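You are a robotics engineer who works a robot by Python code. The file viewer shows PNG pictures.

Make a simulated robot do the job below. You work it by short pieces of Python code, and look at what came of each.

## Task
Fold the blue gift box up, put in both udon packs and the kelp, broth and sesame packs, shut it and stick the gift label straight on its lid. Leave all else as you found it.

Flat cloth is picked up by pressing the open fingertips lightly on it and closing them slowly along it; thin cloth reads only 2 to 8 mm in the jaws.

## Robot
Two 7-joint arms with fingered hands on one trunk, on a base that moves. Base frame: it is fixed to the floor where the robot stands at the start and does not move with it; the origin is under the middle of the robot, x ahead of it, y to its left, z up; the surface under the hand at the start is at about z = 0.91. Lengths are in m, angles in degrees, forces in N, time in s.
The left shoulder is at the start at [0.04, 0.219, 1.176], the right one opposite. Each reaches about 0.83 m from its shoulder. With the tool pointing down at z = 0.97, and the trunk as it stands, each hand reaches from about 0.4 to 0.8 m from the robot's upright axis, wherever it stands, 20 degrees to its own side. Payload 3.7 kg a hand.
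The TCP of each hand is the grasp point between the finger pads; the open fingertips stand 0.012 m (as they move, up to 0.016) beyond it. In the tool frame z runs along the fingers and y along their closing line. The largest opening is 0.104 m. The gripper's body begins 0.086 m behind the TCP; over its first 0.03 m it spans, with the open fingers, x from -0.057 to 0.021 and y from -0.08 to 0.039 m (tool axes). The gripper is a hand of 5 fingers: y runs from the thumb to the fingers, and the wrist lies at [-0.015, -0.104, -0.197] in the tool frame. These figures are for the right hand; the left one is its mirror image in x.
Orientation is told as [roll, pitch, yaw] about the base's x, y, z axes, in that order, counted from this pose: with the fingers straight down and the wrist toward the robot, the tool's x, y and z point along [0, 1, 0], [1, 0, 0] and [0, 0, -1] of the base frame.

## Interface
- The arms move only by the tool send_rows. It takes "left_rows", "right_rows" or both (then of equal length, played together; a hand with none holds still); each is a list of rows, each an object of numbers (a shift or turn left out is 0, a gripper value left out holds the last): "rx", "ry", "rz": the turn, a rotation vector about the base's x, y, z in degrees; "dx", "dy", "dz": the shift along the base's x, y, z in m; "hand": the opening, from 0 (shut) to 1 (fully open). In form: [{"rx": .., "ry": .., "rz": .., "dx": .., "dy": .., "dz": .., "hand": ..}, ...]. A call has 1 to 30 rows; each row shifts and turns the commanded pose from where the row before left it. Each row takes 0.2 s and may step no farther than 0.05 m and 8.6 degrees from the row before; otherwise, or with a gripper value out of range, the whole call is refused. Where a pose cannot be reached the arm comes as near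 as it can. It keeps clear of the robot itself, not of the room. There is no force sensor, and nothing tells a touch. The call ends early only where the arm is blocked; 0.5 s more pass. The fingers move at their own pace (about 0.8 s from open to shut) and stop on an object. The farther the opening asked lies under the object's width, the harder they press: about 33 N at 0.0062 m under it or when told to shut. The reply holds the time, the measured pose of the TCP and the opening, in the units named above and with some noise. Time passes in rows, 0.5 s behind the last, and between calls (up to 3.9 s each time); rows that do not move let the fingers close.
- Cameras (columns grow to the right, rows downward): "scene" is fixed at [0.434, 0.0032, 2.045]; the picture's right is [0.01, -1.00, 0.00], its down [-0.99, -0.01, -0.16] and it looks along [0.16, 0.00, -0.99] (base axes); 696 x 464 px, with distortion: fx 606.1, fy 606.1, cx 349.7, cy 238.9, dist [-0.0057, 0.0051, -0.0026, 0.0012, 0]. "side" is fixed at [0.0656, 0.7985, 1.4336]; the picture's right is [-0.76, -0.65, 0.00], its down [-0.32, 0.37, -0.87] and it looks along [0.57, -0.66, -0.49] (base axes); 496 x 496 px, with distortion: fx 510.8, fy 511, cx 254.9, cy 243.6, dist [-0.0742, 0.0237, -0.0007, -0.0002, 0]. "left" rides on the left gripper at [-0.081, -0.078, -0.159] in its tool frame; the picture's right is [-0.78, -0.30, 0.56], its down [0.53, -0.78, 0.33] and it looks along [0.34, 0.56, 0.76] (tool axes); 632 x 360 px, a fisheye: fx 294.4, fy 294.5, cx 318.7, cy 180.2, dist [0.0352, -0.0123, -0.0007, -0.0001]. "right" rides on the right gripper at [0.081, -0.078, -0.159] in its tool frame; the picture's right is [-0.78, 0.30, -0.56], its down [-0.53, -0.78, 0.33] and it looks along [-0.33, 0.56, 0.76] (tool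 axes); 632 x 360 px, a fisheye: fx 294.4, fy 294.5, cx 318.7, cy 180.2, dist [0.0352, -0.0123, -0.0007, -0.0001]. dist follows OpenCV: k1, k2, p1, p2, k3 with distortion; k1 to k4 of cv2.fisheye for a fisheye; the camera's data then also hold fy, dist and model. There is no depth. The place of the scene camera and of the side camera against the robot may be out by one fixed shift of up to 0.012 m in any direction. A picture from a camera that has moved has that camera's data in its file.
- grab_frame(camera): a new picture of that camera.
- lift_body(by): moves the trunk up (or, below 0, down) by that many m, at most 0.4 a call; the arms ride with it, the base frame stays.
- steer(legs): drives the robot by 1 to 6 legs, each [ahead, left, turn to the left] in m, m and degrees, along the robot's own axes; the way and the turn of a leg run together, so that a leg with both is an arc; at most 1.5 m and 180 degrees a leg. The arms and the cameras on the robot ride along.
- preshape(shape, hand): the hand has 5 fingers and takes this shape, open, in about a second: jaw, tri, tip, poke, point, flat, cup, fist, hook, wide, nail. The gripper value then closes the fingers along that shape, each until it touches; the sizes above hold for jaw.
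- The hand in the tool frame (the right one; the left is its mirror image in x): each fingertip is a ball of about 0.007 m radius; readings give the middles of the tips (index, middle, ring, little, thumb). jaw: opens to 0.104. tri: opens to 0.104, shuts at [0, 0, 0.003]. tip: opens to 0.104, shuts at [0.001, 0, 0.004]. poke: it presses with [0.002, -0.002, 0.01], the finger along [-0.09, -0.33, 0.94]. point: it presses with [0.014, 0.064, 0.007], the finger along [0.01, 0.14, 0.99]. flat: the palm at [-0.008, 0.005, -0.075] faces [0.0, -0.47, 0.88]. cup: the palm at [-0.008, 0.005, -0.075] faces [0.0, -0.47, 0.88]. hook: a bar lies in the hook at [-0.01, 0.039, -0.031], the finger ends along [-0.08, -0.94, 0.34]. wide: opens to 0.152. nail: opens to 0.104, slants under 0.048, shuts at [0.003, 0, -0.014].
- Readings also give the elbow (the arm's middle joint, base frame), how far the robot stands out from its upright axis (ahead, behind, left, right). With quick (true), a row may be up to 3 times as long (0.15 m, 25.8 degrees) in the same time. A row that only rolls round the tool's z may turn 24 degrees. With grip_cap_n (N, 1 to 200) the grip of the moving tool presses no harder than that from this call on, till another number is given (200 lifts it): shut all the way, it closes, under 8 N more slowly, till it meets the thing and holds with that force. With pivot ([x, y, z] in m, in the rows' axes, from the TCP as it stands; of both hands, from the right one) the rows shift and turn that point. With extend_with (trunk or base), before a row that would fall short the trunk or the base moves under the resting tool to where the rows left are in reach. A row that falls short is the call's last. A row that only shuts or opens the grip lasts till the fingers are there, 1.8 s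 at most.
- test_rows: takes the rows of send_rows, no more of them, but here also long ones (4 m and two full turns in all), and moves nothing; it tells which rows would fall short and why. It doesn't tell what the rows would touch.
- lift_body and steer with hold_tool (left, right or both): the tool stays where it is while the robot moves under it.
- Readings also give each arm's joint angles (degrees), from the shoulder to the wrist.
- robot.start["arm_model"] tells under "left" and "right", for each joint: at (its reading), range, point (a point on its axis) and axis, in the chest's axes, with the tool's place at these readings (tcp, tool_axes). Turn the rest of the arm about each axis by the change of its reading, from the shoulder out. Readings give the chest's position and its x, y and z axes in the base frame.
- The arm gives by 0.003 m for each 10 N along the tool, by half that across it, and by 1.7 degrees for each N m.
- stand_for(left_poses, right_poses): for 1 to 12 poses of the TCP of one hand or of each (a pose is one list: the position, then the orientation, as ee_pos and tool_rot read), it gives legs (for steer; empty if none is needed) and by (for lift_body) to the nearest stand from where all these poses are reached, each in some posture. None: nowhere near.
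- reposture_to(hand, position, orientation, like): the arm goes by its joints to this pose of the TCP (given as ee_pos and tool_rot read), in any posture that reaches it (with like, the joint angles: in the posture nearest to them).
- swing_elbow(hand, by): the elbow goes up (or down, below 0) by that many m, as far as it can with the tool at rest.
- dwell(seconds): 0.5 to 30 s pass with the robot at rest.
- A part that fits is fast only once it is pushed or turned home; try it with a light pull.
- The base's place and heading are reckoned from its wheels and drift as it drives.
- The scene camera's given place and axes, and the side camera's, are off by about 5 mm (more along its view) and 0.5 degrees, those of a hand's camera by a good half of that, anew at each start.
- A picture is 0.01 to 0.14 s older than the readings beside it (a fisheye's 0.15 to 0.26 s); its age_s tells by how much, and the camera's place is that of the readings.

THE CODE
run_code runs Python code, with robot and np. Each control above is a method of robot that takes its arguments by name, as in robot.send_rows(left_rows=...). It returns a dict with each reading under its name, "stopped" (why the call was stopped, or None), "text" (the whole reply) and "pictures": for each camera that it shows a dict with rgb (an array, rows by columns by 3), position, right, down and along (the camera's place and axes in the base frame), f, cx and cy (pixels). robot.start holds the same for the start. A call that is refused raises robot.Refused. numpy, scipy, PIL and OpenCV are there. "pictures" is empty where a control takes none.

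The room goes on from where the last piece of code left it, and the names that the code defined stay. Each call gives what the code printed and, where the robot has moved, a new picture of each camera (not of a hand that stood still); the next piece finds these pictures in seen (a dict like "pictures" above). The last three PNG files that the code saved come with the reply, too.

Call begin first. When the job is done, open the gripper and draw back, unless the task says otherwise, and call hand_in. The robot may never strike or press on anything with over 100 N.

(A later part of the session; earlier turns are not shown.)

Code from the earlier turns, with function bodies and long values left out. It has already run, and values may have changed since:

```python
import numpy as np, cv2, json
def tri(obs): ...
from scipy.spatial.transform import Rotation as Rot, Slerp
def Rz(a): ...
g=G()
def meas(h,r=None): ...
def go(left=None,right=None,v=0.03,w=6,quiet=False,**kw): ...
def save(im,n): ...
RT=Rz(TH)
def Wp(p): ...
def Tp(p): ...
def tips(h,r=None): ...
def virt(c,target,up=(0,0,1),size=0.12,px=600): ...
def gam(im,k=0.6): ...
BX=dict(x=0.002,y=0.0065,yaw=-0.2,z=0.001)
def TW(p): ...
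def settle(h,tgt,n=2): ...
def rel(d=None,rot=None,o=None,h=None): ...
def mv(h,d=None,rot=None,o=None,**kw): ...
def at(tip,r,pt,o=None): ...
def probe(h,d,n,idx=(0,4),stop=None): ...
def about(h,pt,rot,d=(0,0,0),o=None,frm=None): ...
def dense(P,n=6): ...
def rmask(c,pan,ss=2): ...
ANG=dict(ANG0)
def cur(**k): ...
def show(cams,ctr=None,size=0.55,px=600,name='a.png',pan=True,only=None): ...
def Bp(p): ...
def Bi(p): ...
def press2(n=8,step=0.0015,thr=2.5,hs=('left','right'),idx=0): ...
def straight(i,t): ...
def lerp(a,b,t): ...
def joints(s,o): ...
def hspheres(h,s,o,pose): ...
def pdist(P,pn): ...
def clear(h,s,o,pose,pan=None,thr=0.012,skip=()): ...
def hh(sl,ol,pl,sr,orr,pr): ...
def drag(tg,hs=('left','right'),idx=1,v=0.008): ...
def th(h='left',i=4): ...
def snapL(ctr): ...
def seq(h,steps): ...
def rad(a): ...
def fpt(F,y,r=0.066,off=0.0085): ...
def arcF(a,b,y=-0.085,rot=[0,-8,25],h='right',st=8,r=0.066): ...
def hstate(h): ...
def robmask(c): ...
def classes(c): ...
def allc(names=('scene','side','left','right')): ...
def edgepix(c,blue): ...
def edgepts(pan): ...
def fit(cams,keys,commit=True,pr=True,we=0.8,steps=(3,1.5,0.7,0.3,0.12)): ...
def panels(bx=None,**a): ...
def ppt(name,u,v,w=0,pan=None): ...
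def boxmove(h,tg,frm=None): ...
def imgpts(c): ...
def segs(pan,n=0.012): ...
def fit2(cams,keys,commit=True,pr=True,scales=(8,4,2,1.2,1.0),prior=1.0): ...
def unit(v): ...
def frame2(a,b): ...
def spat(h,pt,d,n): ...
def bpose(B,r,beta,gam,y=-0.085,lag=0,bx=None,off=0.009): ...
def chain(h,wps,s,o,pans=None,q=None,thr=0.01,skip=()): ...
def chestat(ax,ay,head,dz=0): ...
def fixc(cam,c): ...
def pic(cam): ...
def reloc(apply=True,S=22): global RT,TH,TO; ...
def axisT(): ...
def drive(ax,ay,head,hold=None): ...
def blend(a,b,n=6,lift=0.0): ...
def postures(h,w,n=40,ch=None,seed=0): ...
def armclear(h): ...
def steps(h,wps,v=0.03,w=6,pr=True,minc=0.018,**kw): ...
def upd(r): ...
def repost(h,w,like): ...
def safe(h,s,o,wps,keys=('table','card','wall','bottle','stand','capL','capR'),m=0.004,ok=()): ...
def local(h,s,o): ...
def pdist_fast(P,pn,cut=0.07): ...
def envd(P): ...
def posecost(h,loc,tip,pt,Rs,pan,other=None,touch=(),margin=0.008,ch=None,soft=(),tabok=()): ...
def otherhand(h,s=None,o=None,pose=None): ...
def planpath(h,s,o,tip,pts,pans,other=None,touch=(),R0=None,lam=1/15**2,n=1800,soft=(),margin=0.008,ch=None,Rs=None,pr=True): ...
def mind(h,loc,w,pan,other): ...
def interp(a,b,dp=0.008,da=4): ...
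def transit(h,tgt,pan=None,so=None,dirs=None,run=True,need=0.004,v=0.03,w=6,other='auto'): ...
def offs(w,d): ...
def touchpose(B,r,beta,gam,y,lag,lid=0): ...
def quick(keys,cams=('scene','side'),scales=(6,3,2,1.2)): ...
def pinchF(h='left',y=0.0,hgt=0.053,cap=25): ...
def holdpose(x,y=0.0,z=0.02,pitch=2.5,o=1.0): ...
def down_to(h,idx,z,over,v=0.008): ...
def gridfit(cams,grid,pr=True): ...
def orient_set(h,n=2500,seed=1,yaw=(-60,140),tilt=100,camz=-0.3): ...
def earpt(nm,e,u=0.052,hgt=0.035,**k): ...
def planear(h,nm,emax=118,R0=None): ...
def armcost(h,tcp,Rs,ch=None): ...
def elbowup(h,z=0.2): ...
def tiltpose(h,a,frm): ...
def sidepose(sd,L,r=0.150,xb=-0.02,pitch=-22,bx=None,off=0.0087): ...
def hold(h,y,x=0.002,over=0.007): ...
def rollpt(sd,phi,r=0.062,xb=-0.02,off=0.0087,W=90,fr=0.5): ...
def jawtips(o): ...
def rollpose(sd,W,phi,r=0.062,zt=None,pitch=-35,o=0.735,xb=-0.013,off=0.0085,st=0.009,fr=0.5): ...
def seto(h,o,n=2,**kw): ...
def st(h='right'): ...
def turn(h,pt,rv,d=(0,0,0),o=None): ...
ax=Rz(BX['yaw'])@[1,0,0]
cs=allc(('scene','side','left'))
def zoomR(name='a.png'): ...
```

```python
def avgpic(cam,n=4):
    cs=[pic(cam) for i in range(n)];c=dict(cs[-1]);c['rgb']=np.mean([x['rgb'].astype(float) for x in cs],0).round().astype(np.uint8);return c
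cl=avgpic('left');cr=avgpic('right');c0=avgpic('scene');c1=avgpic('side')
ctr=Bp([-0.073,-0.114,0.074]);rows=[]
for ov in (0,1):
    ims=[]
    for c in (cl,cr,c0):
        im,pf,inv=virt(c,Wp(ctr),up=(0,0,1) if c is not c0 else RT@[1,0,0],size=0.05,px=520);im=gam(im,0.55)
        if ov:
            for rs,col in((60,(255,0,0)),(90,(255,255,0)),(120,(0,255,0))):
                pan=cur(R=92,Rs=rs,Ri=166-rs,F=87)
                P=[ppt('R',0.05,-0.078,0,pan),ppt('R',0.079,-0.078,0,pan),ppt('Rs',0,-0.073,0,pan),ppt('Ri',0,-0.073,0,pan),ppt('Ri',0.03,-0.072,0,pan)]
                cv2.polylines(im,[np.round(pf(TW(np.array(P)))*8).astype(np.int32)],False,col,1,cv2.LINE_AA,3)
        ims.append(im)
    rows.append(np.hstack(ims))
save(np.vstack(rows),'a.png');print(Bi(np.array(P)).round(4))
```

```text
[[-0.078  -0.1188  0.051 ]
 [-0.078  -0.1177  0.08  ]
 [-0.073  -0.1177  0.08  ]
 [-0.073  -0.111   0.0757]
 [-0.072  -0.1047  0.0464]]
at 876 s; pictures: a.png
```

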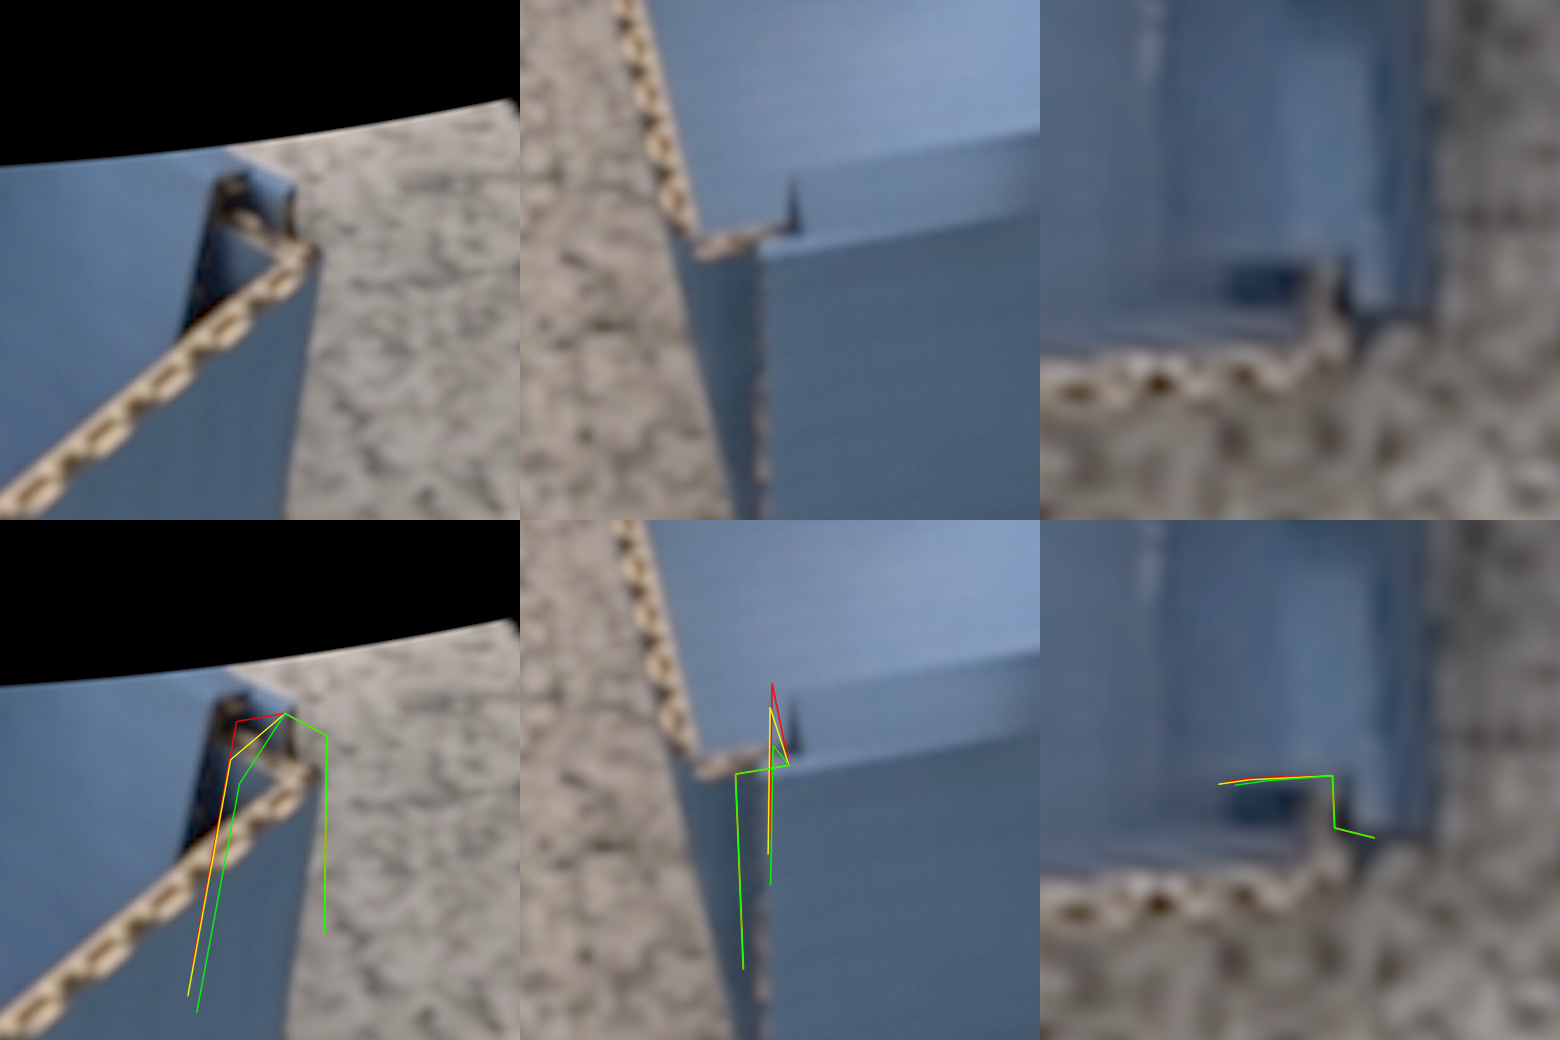

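```python
ims=[]
ctr=Bp([-0.035,-0.098,0.008])
for c,up,ct,sz in ((cl,(0,0,1),ctr,0.08),(c0,RT@[1,0,0],ctr,0.08),(c1,(0,0,1),Bp([0.055,-0.098,0.008]),0.08)):
    im,pf,inv=virt(c,Wp(ct),up=up,size=sz,px=520);im=gam(im,0.5)
    for z,col in((0.002,(255,255,0)),(0.012,(255,0,0))):
        for x in np.arange(-0.07,0.071,0.01):
            u,v=pf(TW(np.array([Bp([x,-0.097,z])])))[0];cv2.circle(im,(int(u),int(v)),2,col,-1)
    ims.append(im)
save(np.hstack(ims),'a.png')
```

```text
at 876 s; pictures: a.png
```

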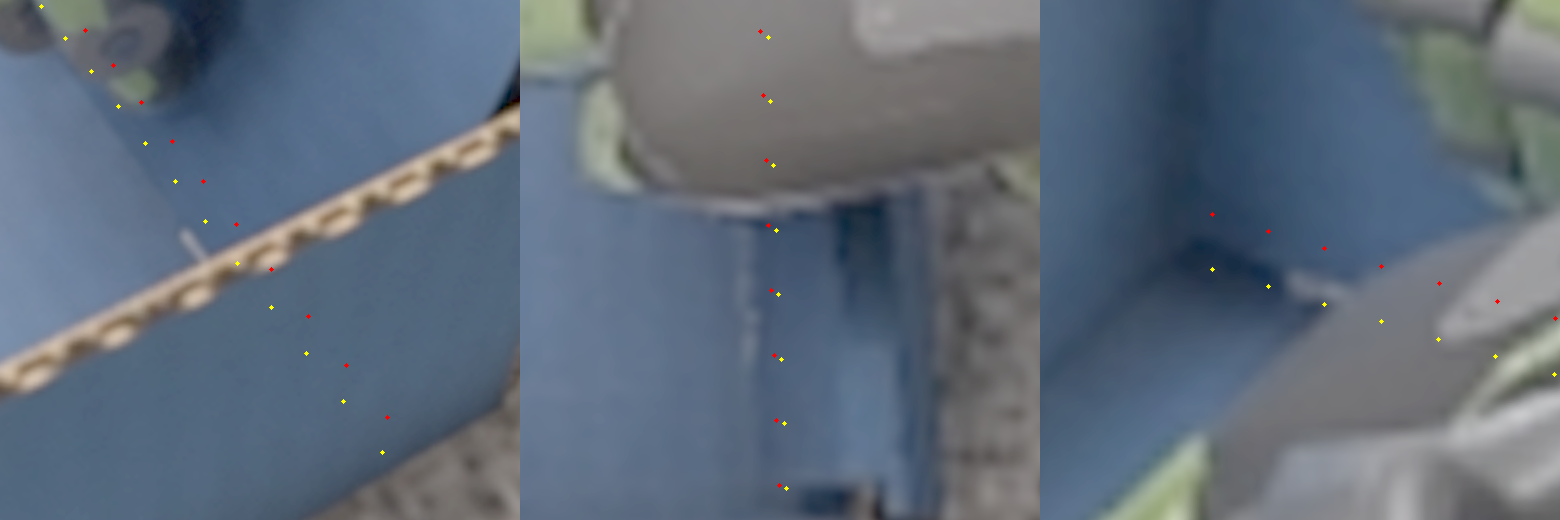

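```python
ctr=Bp([-0.073,-0.114,0.074])
_,_,iL=virt(cl,Wp(ctr),up=(0,0,1),size=0.05,px=520);_,_,iR=virt(cr,Wp(ctr),up=(0,0,1),size=0.05,px=520)
for nm,a,b in(('outer crease end',(252,178),(797-520,235)),('inner crease end',(217,183),(793-520,178)),('wall corner',(295,195),(762-520,250)),('F corner',(308,252),(698-520,248))):
    p,e=tri([(cl,)+iL(*a),(cr,)+iR(*b)]);print(nm,Bi(Tp(p)).round(4),e)
print(Bi(Tp(np.array(cl['position']))).round(3),Bi(Tp(np.array(cr['position']))).round(3))
# flat left panel, fine
im,pf,inv=virt(c1,Wp(Bp([0.0,0.21,0.002])),up=(0,0,1),size=0.22,px=780);im=gam(im,0.55)
im2,pf,inv=virt(c0,Wp(Bp([0.0,0.2,0.002])),up=RT@Rz(BX['yaw'])@[1,0,0],size=0.22,px=780);im2=gam(im2,0.55)
for y in (0.1143,0.1205,0.1995,0.2075,0.2825):
    for x in (-0.085,0.085):
        u,v=pf(TW(np.array([Bp([x,y,0.002])])))[0];cv2.circle(im2,(int(u),int(v)),2,(255,0,0),-1)
save(np.hstack([im,im2]),'a.png')
```

```text
outer crease end [-0.0711 -0.1167  0.0807] [0.0011, 0.0011]
inner crease end [-0.0706 -0.1119  0.0831] [0.0008, 0.0008]
wall corner [-0.0749 -0.1178  0.0803] [0.0007, 0.0007]
F corner [-0.0799 -0.1141  0.0783] [0.0011, 0.0011]
[-0.14  -0.032  0.174] [-0.095 -0.212  0.183]
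at 876 s; pictures: a.png
```

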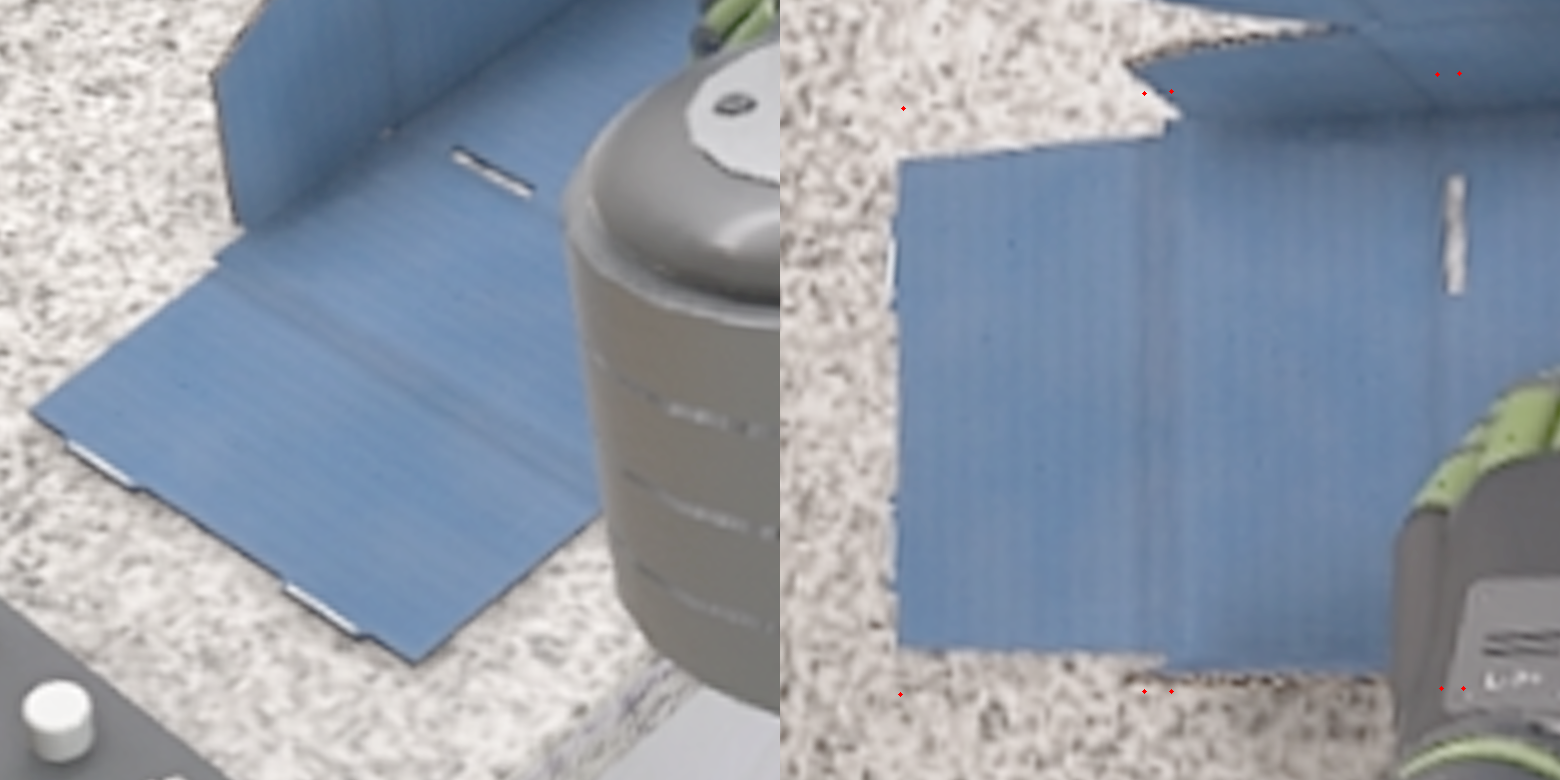

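```python
p,R=meas('right')
go(right=(p+RT@Rz(BX['yaw'])@[0,0.0065,-0.001],g.cmd['right'][1],0.33),v=0.004,quiet=True);upd(robot.dwell(seconds=1));st()
cl2=avgpic('left');cr2=avgpic('right');c12=avgpic('side')
rows=[]
for cc in ((cl,cr,c1),(cl2,cr2,c12)):
    ims=[]
    for c,ct,sz in zip(cc,(ctr,ctr,Bp([0.07,-0.114,0.074])),(0.05,0.05,0.07)):
        im,pf,inv=virt(c,Wp(ct),up=(0,0,1),size=sz,px=520);ims.append(gam(im,0.55))
    rows.append(np.hstack(ims))
save(np.vstack(rows),'a.png')
```

```text
[[-0.0192, -0.0806, 0.033], [-0.0029, -0.0815, 0.0329], [0.014, -0.0795, 0.0372], [-0.0126, -0.1297, 0.0272]] 0.035 [-1.4  0.9  0. ] [-0.2  0.   0.1]
at 879 s; pictures: scene, right, side, a.png
```

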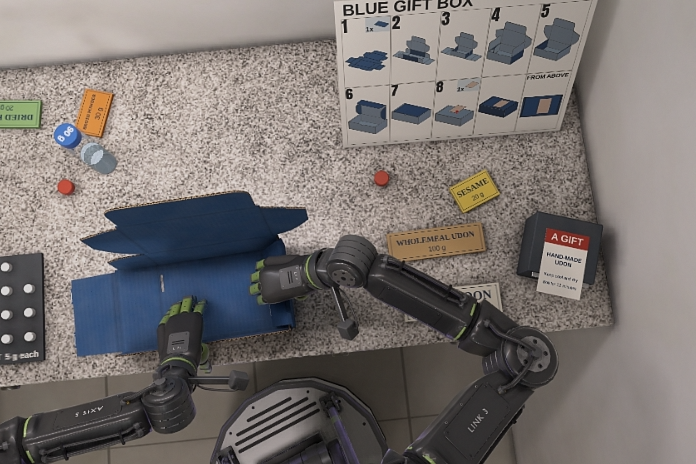

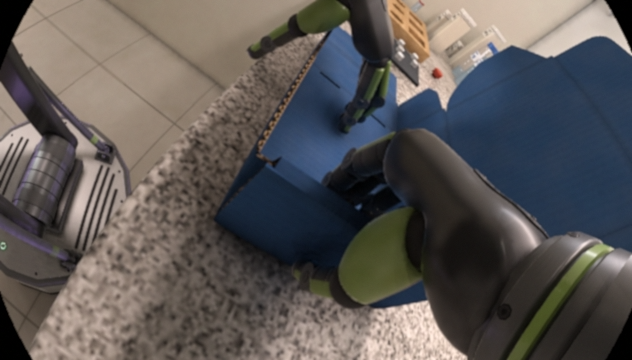

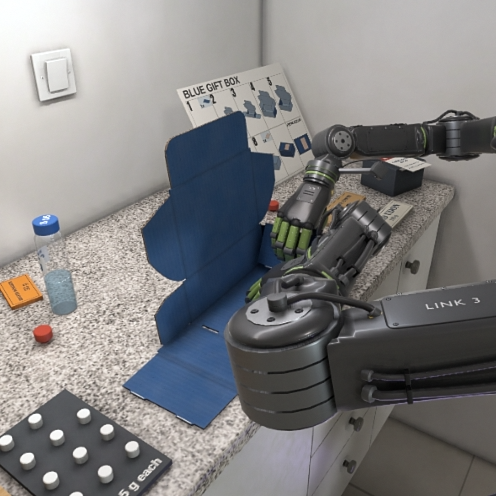

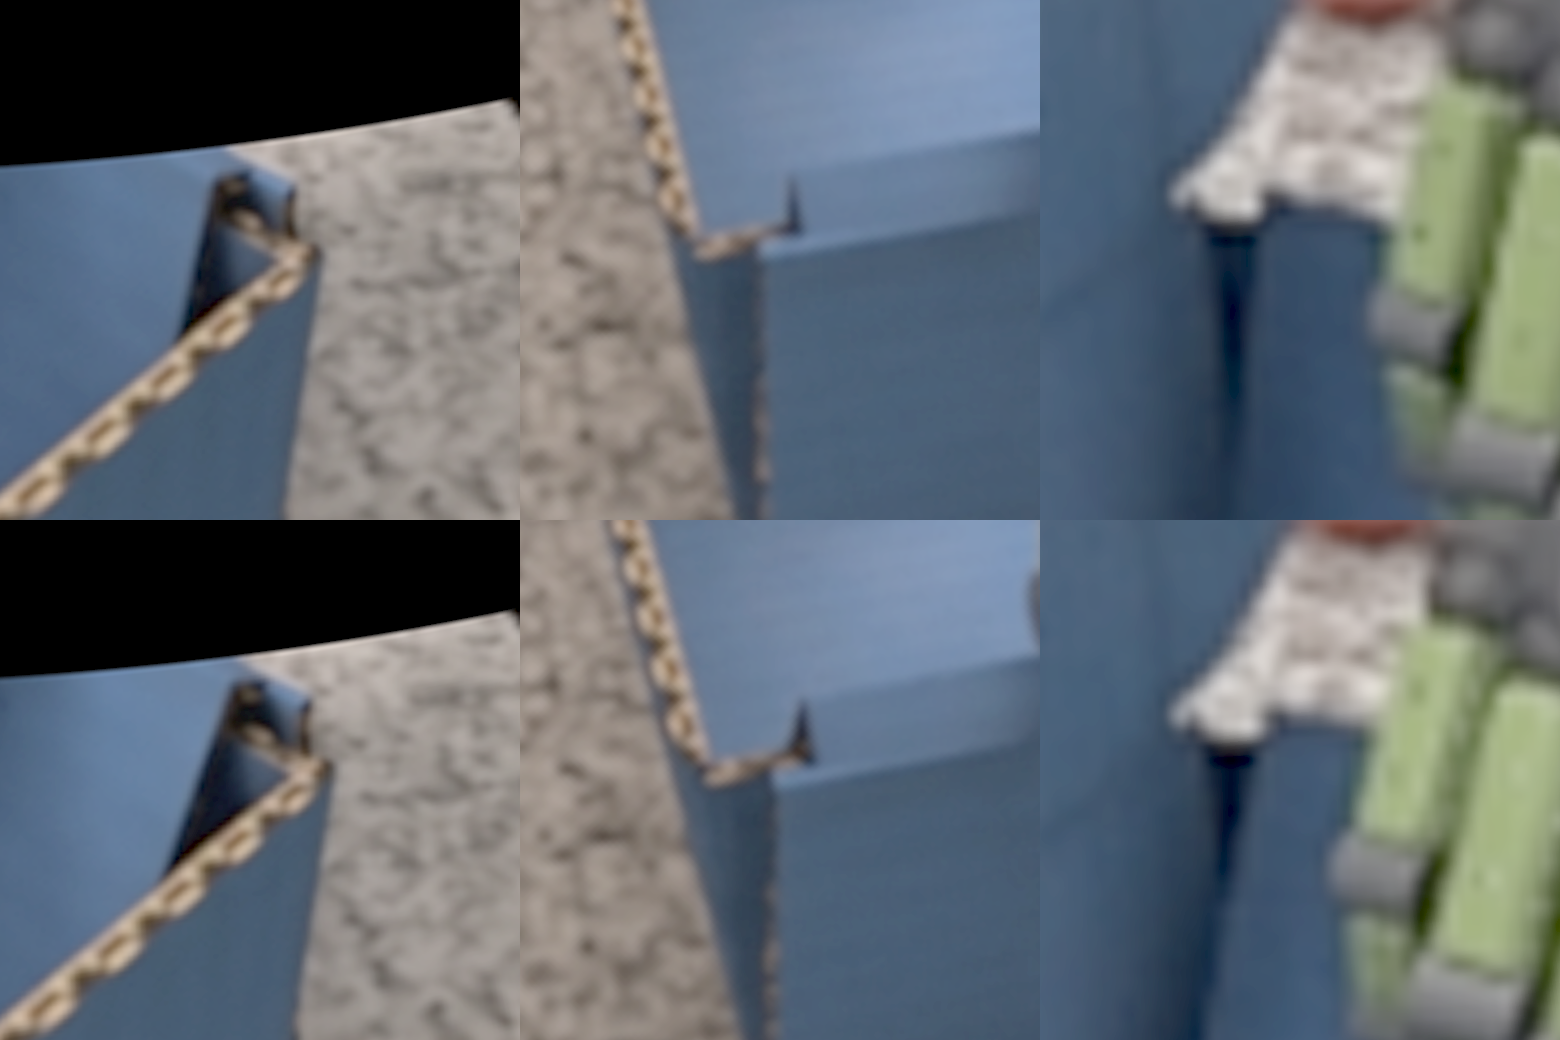

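```python
w,pan,a,b,pt,o=rollpose('R',W=91,phi=138,zt=0.036,fr=0.45)
go(right=w,v=0.008,w=4,quiet=True);st()
ANG.update(R=90,Rs=62,Ri=76)
cs=allc(('scene','side','left'));fit2(cs,['x','y','yaw','B','lid','tuck'],scales=(6,3,2,1.2))
# left hand: fingers behind the tuck
f,t=jawtips(0.6)
for yb in (0.04,0.0):
  for pitch in (0,-20,-40):
    for yaw in (0,-20):
        ws=[]
        for Bn in (83,90):
            pan=cur(B=Bn);p=ppt('tuck',0.05,yb,-0.0085,pan);ws.append(at(f,[0,pitch,yaw+BX['yaw']],p,0.6))
        print(yb,pitch,yaw,Bi(p).round(3),clear('left','jaw',0.6,ws[-1],pan,thr=0.008),hh('jaw',0.6,ws[-1],'jaw',0.5,meas('right')),armcost('left',Tp(ws[0][0])[None],(RT.T@ws[0][1])[None])[0].round(1))
```

```text
[[-0.02, -0.066, 0.0426], [-0.003, -0.0658, 0.0419], [0.0148, -0.0667, 0.0463], [-0.0137, -0.1312, 0.0343]] 0.0497 [-0.8 -1.2 -0.3] [ 0.2  0.3 -0. ]
fit {'x': -0.0888, 'y': 0.0123, 'yaw': 2.4, 'B': 80.1, 'lid': 4.8, 'tuck': 0.0} inl [0.63, 0.83, 0.43]
0.04 0 0 [0.069 0.04  0.279] {'tuck': 'idx3:-0 mid3:0 ring3:1'} (171, 'th3', 'palm') [0.]
0.04 0 -20 [0.069 0.04  0.279] {'tuck': 'idx3:-2 mid3:4 idx2:4'} (173, 'idx3', 'palm') [0.]
0.04 -20 0 [0.069 0.04  0.279] {'tuck': 'lit3:-4 idx2:-1 ring3:-0'} (151, 'th3', 'palm') [0.]
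0.04 -20 -20 [0.069 0.04  0.279] {'tuck': 'idx2:-3 idx3:-2 mid3:4'} (170, 'th3', 'palm') [0.]
0.04 -40 0 [0.069 0.04  0.279] {'tuck': 'idx2:-8 lit3:-7 idx3:-5'} (136, 'th3', 'palm') [0.]
0.04 -40 -20 [0.069 0.04  0.279] {'tuck': 'idx2:-7 idx3:-7 lit3:2'} (153, 'th3', 'palm') [0.]
0.0 0 0 [ 0.069 -0.     0.279] {'tuck': 'idx3:-0 mid3:0 ring3:1'} (148, 'th3', 'palm') [0.]
0.0 0 -20 [ 0.069 -0.     0.279] {'tuck': 'idx3:-2 mid3:4 idx2:4'} (150, 'idx3', 'palm') [0.]
0.0 -20 0 [ 0.069 -0.     0.279] {'tuck': 'lit3:-4 idx2:-1 ring3:-0'} (125, 'th3', 'palm') [0.]
0.0 -20 -20 [ 0.069 -0.     0.279] {'tuck': 'idx2:-3 idx3:-2 mid3:4'} (141, 'th3', 'palm') [0.]
0.0 -40 0 [ 0.069 -0.     0.279] {'tuck': 'idx2:-8 lit3:-7 idx3:-5'} (107, 'th3', 'palm') [0.]
0.0 -40 -20 [ 0.069 -0.     0.279] {'tuck': 'idx2:-7 idx3:-7 lit3:2'} (122, 'th3', 'palm') [0.]
at 880 s; pictures: scene, right, side
```

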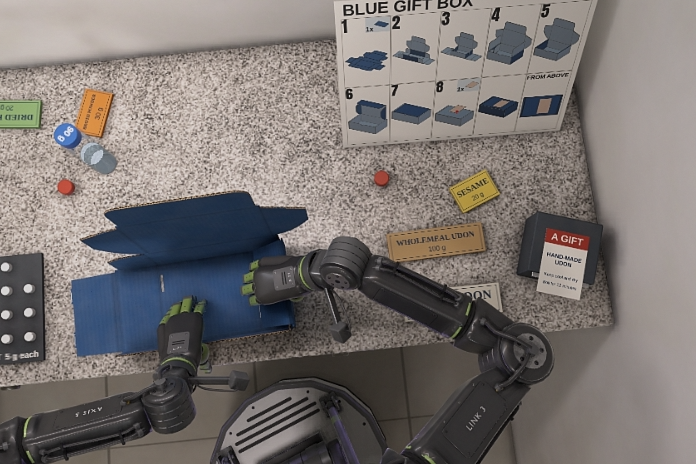

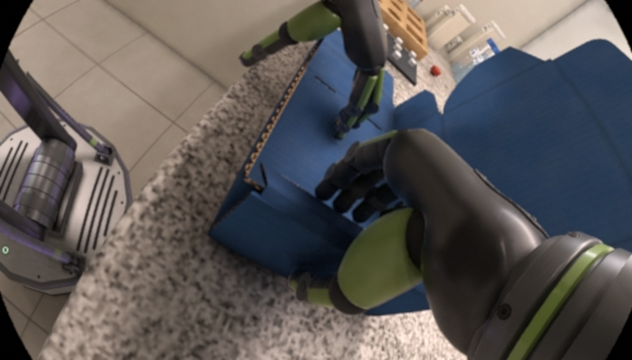

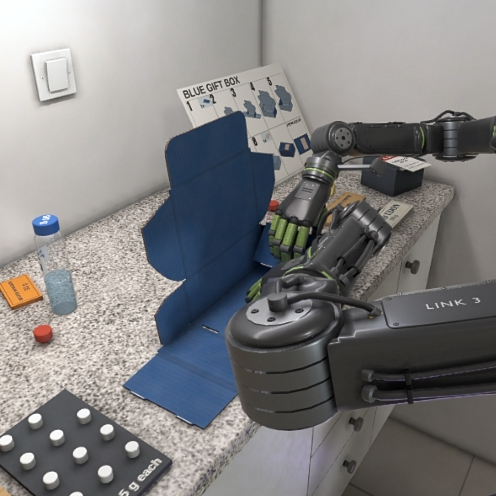

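```python
ANG.update(B=83,lid=1,tuck=1)
go(left=rel([0,0,0.012],h='left'),v=0.006,quiet=True)
go(left=rel([-0.005,0.02,0.085],h='left'),v=0.02,quiet=True)
cs=quick(['x','y','yaw','B']);st()
seto('left',0.6,n=1)
f,t=jawtips(0.6)
tg=at(f,[0,0,BX['yaw']],ppt('tuck',0.05,0.02,-0.025),0.6)
print(clear('left','jaw',0.6,tg,cur(),thr=0.02))
transit('left',tg,so=('jaw',0.6),dirs=[(0,0,.06)],need=0.01)
cs=quick(['x','y','yaw','B']);st()
show(cs+[pic('right'),pic('left')],size=0.55,ctr=Bp([0,0,0.12]))
```

```text
fit {'x': -0.0887, 'y': 0.0128, 'yaw': 2.6, 'B': 82.8} inl [0.68, 0.87]
[[-0.0199, -0.0664, 0.0425], [-0.0029, -0.0662, 0.0418], [0.0149, -0.0671, 0.0462], [-0.0138, -0.1316, 0.0342]] 0.05 [-0.5 -1.  -0.4] [ 0.2  0.3 -0. ]
{'tuck': 'lit3:16 idx3:16 mid3:17'}
transit left (0, 0, 0.14) (0, 0, 0.06) arm [0.359 0.706] [111.  -3. -88.  67.  79. -76.  54.]
fit {'x': -0.089, 'y': 0.0119, 'yaw': 2.6, 'B': 82.7} inl [0.6, 0.87]
[[-0.0195, -0.0655, 0.0425], [-0.0021, -0.0646, 0.0417], [0.0153, -0.0663, 0.0462], [-0.0134, -0.1307, 0.0342]] 0.0503 [-0.4 -1.  -0.4] [ 0.2  0.3 -0. ]
at 892 s; pictures: scene, left, side, a.png
```

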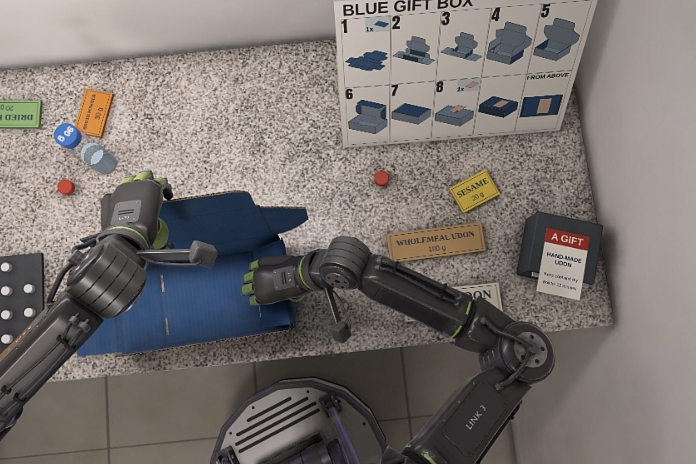

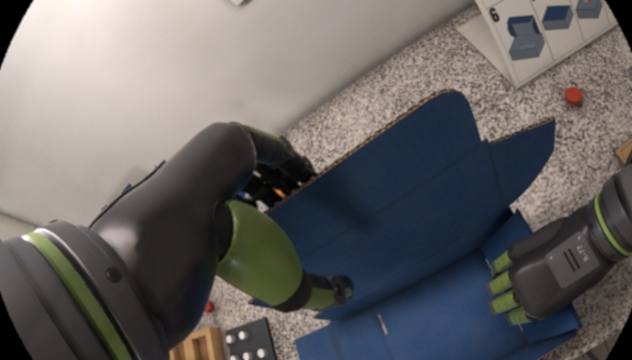

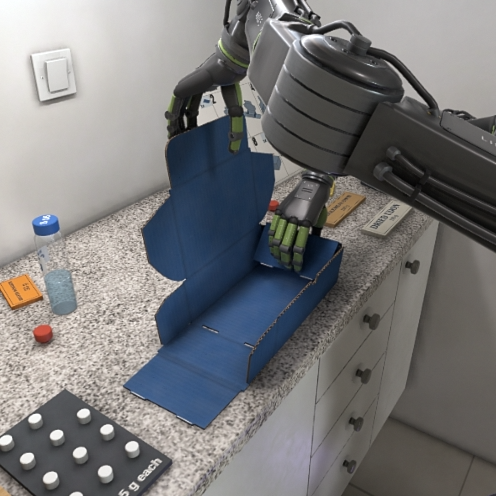

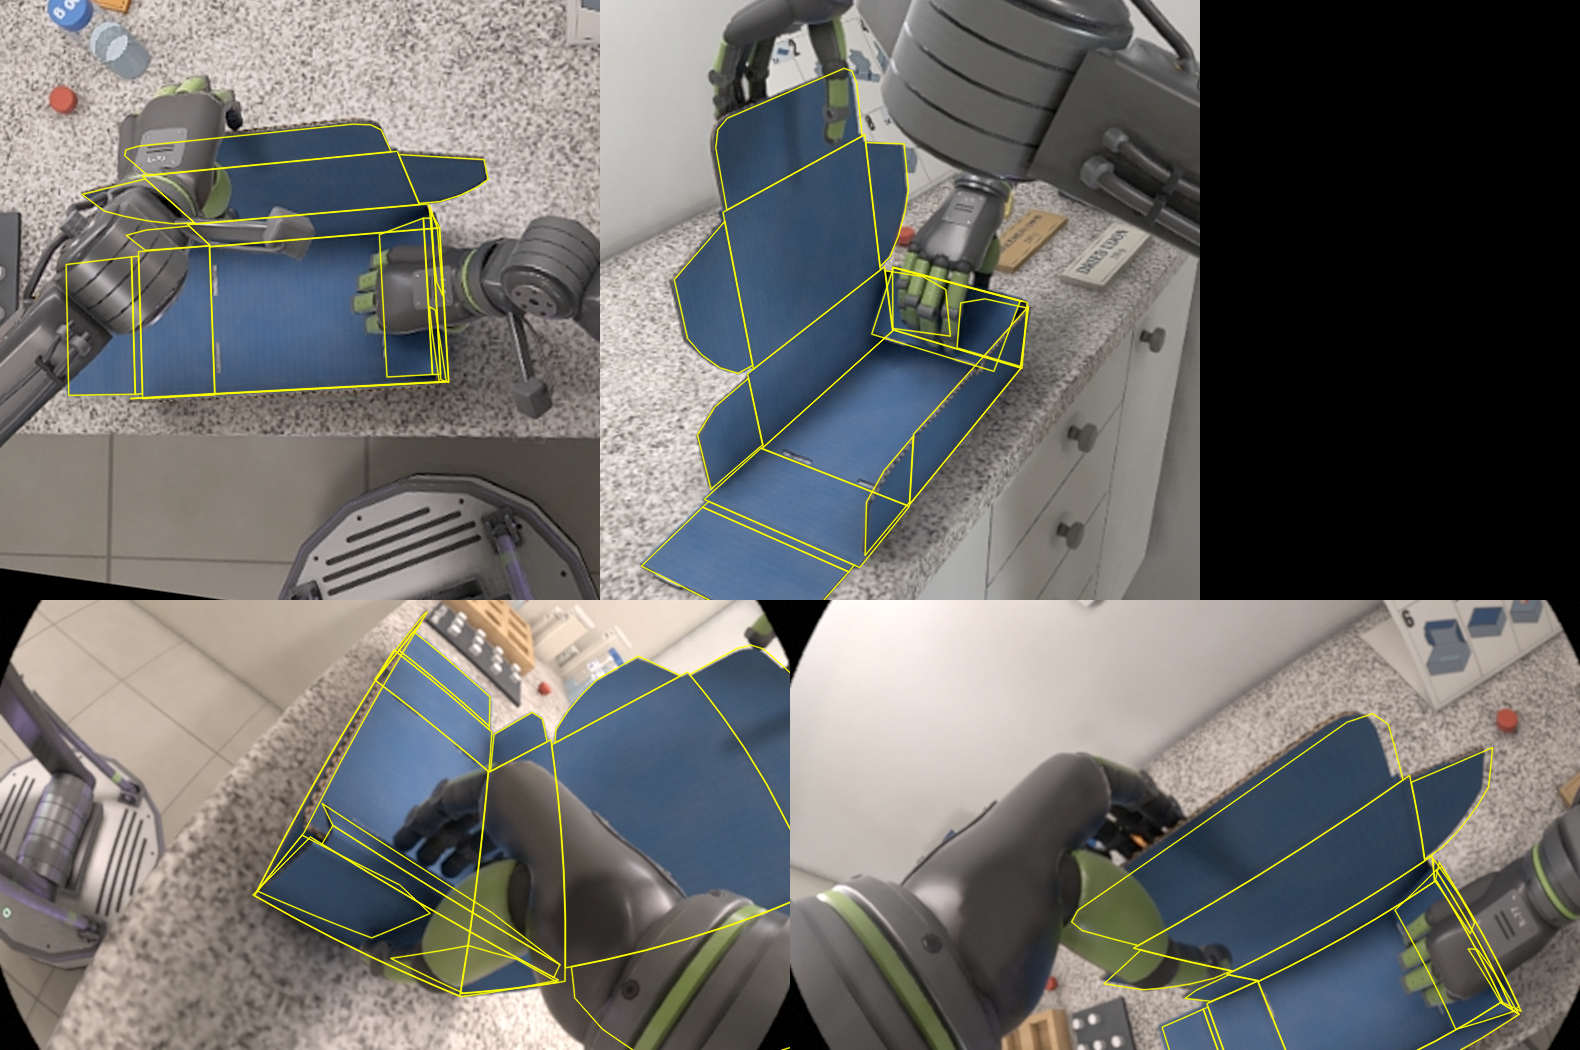

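```python
for Bn in (86,89,92):
    pan=cur(B=Bn,lid=1,tuck=1)
    w=at(f,[0,0,BX['yaw']],ppt('tuck',0.05,0.02,-0.0085,pan))
    print(Bn,clear('right','jaw',0.48,meas('right'),pan,thr=0.02,skip=('R','Ri','Rs','FR','BR','base')))
    go(left=w,v=0.008,quiet=True);ANG.update(B=Bn-1)
    cs=allc(('scene','side','right'));fit2(cs,['x','y','yaw','B','lid','tuck','F'],scales=(6,3,2,1.2))
show(cs+[pic('left')],size=0.5,ctr=Bp([0,0,0.12]))
```

```text
86 {}
fit {'x': -0.0873, 'y': 0.0108, 'yaw': 2.7, 'B': 87.1, 'lid': -0.2, 'tuck': 5.1, 'F': 86.5} inl [0.48, 0.86, 0.89]
89 {}
fit {'x': -0.0873, 'y': 0.0108, 'yaw': 2.7, 'B': 89.9, 'lid': -0.2, 'tuck': 4.7, 'F': 86.7} inl [0.46, 0.87, 0.92]
92 {}
fit {'x': -0.0865, 'y': 0.0108, 'yaw': 2.8, 'B': 89.9, 'lid': 4.1, 'tuck': 4.4, 'F': 86.7} inl [0.44, 0.79, 0.85]
at 895 s; pictures: scene, left, side, a.png
```

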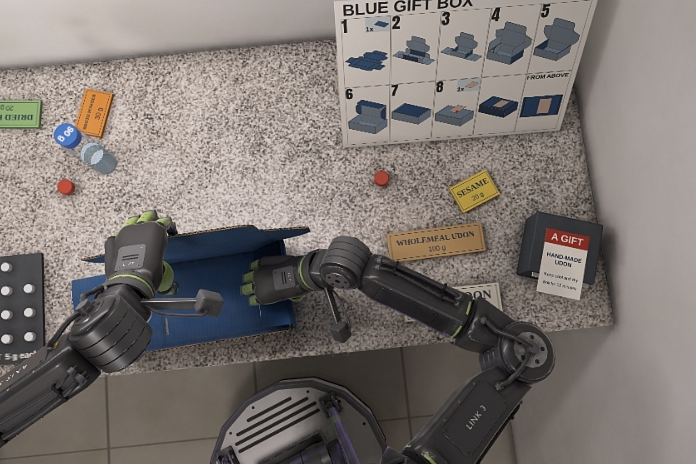

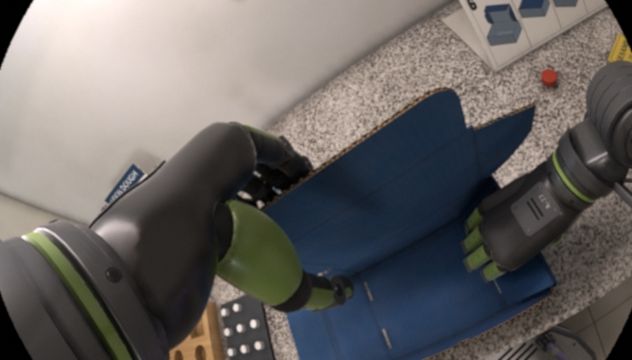

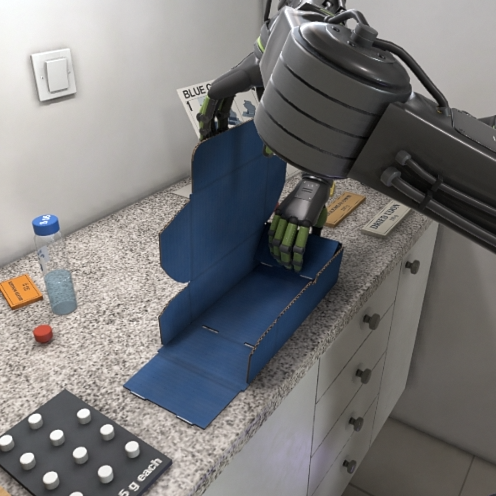

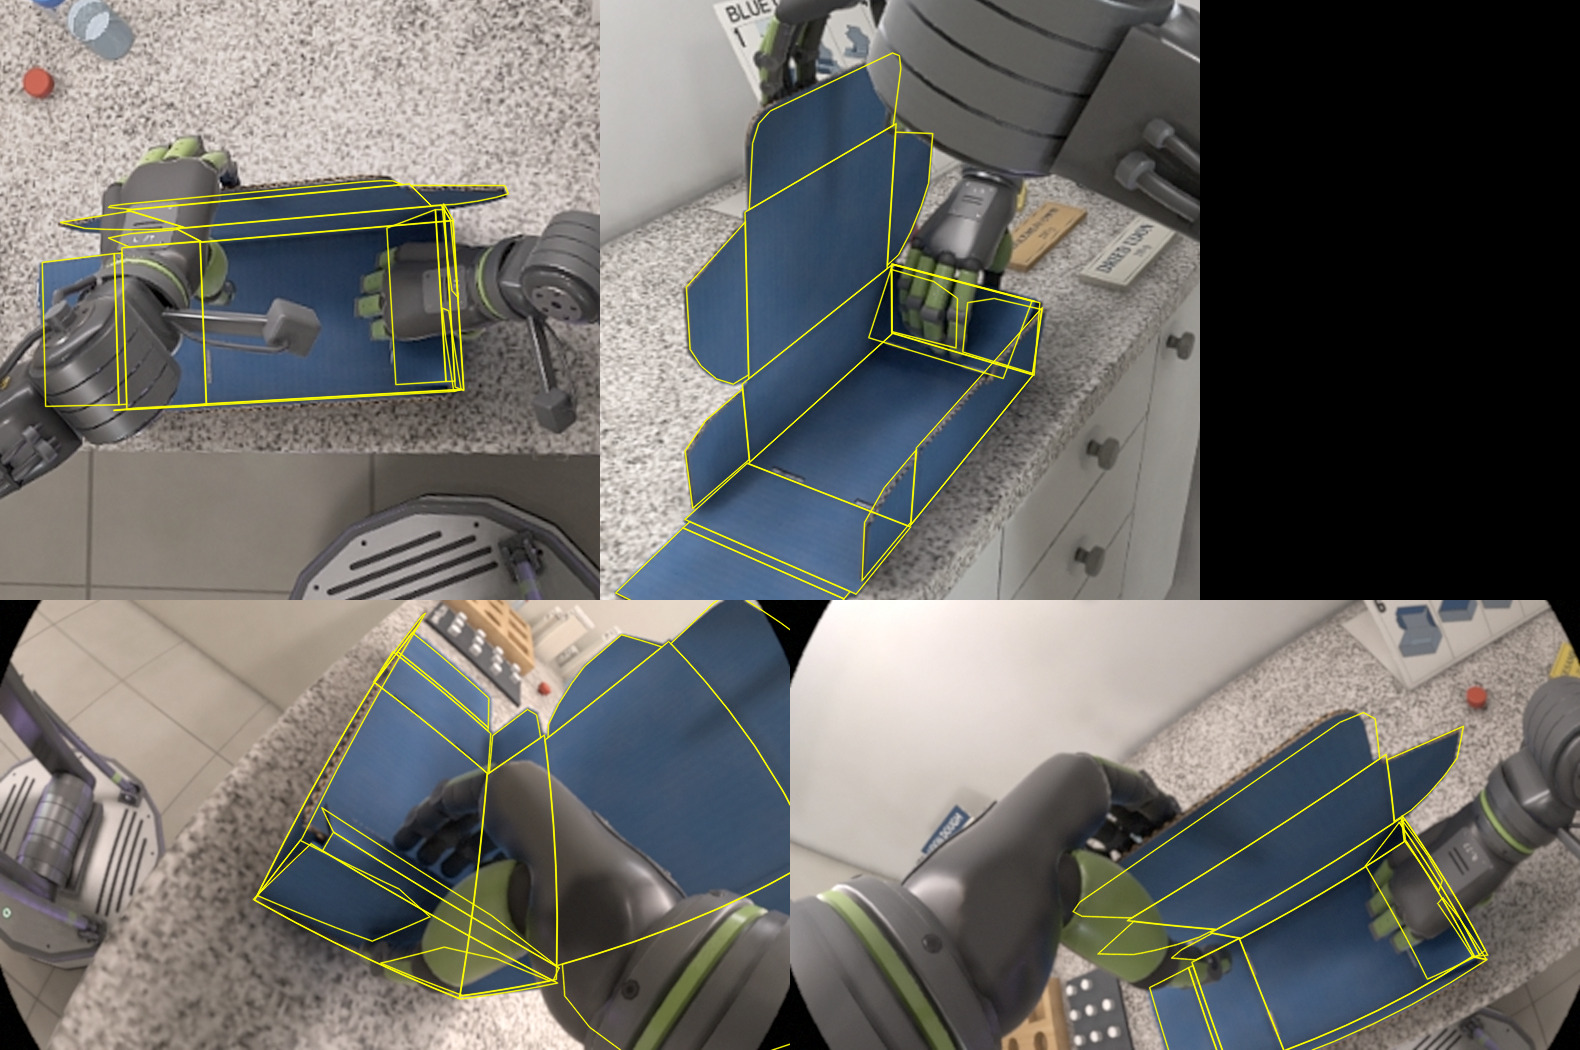

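```python
BX.update(x=-0.088,y=0.0118,yaw=2.6)
plan=[dict(W=91,phi=150,zt=0.031),dict(W=91,phi=165,zt=0.026,r=0.058),dict(W=91,phi=179,zt=0.024,r=0.056)]
for k in plan:
    w,pan,a,b,pt,o=rollpose('R',**k)
    if k['phi']>170: w=(w[0],w[1],0.04)
    go(right=w,v=0.005,w=4,quiet=True,grip_cap_n=20);st()
upd(robot.dwell(seconds=1));st()
ANG.update(R=90,Rs=88,Ri=88)
cs=allc(('scene','side','right'));fit2(cs,['x','y','yaw','B','lid','tuck','F'],scales=(6,3,2,1.2))
c1=avgpic('side');im,pf,inv=virt(c1,Wp(Bp([0.0,-0.11,0.04])),up=(0,0,1),size=0.2,px=700)
cr=avgpic('right');im2,pf,inv=virt(cr,Wp(Bp([-0.06,-0.114,0.06])),up=(0,0,1),size=0.1,px=700)
save(np.hstack([gam(im,0.55),gam(im2,0.55)]),'a.png')
```

```text
[[-0.0194, -0.0756, 0.0327], [-0.0036, -0.0727, 0.0322], [0.0142, -0.0761, 0.0363], [-0.0139, -0.1264, 0.0317]] 0.0404 [-0.9 -0.7  0.8] [ 0.1  0.  -0.2]
[[-0.0189, -0.0957, 0.0273], [-0.0017, -0.0942, 0.0266], [0.0161, -0.0937, 0.0301], [-0.0136, -0.1157, 0.0285]] 0.0194 [ 0.5  0.  -0.3] [-0.3 -0.  -0.4]
[[-0.0199, -0.1022, 0.0265], [-0.0021, -0.1018, 0.0282], [0.014, -0.1007, 0.0307], [-0.0137, -0.1215, 0.0292]] 0.0141 [-0.9  1.3  1.6] [ 0.1  0.1 -0.2]
[[-0.0189, -0.1031, 0.0254], [-0.0023, -0.1028, 0.0262], [0.0141, -0.1021, 0.0301], [-0.0136, -0.1221, 0.0273]] 0.0107 [-0.5  0.8  1.3] [ 0.1  0.1 -0.1]
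fit {'x': -0.0872, 'y': 0.0132, 'yaw': 2.8, 'B': 90.2, 'lid': 3.3, 'tuck': 5.6, 'F': 87.6} inl [0.42, 0.77, 0.85]
at 899 s; pictures: scene, right, side, a.png
```

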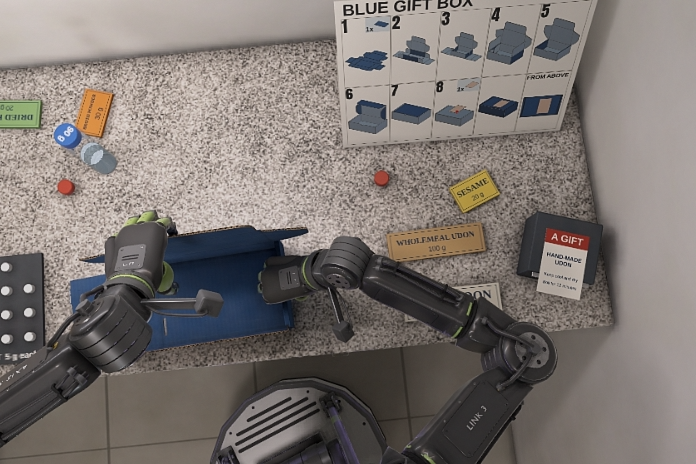

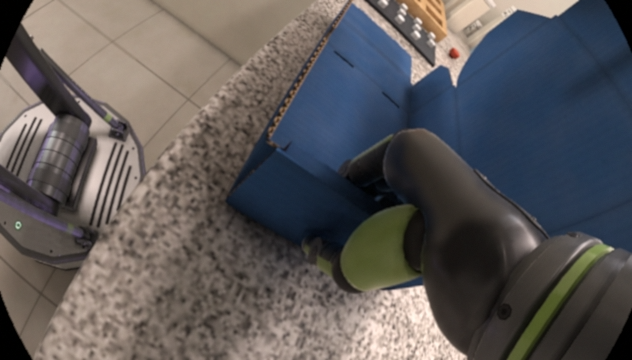

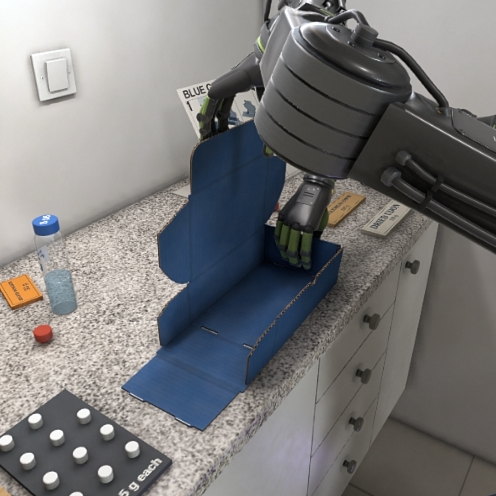

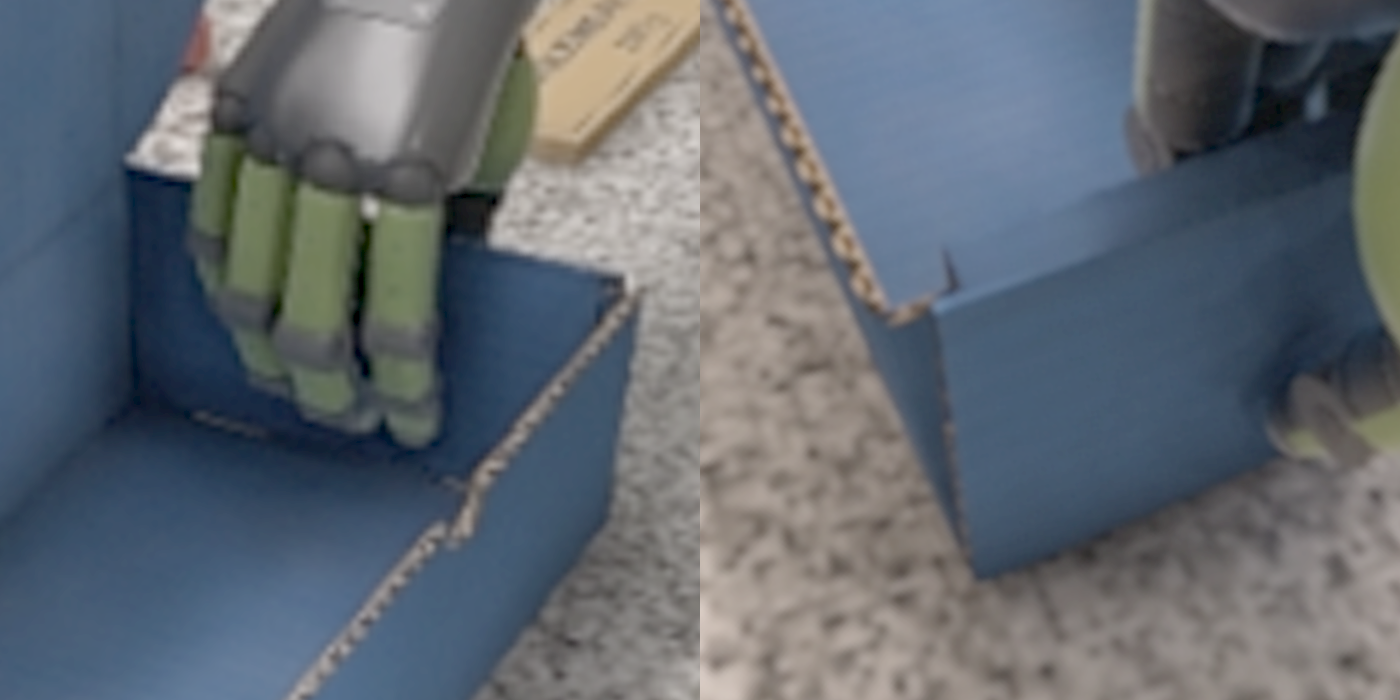

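```python
seto('right',0.0,n=4,grip_cap_n=30);st()
ca=avgpic('side')
seto('right',0.35,n=5);st()
upd(robot.dwell(seconds=1.5))
cb=avgpic('side')
cs=allc(('scene','side','right'));fit2(cs,['x','y','yaw','B','lid','tuck','F'],scales=(6,3,2,1.2))
ims=[gam(virt(c,Wp(Bp([0.0,-0.11,0.04])),up=(0,0,1),size=0.2,px=700)[0],0.55) for c in (ca,cb)]
save(np.hstack(ims),'a.png')
```

```text
[[-0.0184, -0.1056, 0.0279], [-0.0032, -0.1063, 0.0282], [0.0119, -0.1044, 0.0315], [-0.0146, -0.1241, 0.0289]] 0.0085 [-0.3  0.2  2.9] [0.  0.2 0.4]
[[-0.0203, -0.0926, 0.0257], [-0.0021, -0.093, 0.0252], [0.0134, -0.0913, 0.0293], [-0.0141, -0.1434, 0.0239]] 0.0377 [-0.1 -0.5  1.1] [ 0.1  0.  -0.2]
fit {'x': -0.0861, 'y': 0.0065, 'yaw': 2.6, 'B': 90.2, 'lid': 3.7, 'tuck': 5.2, 'F': 86.4} inl [0.44, 0.8, 0.86]
at 904 s; pictures: scene, right, side, a.png
```

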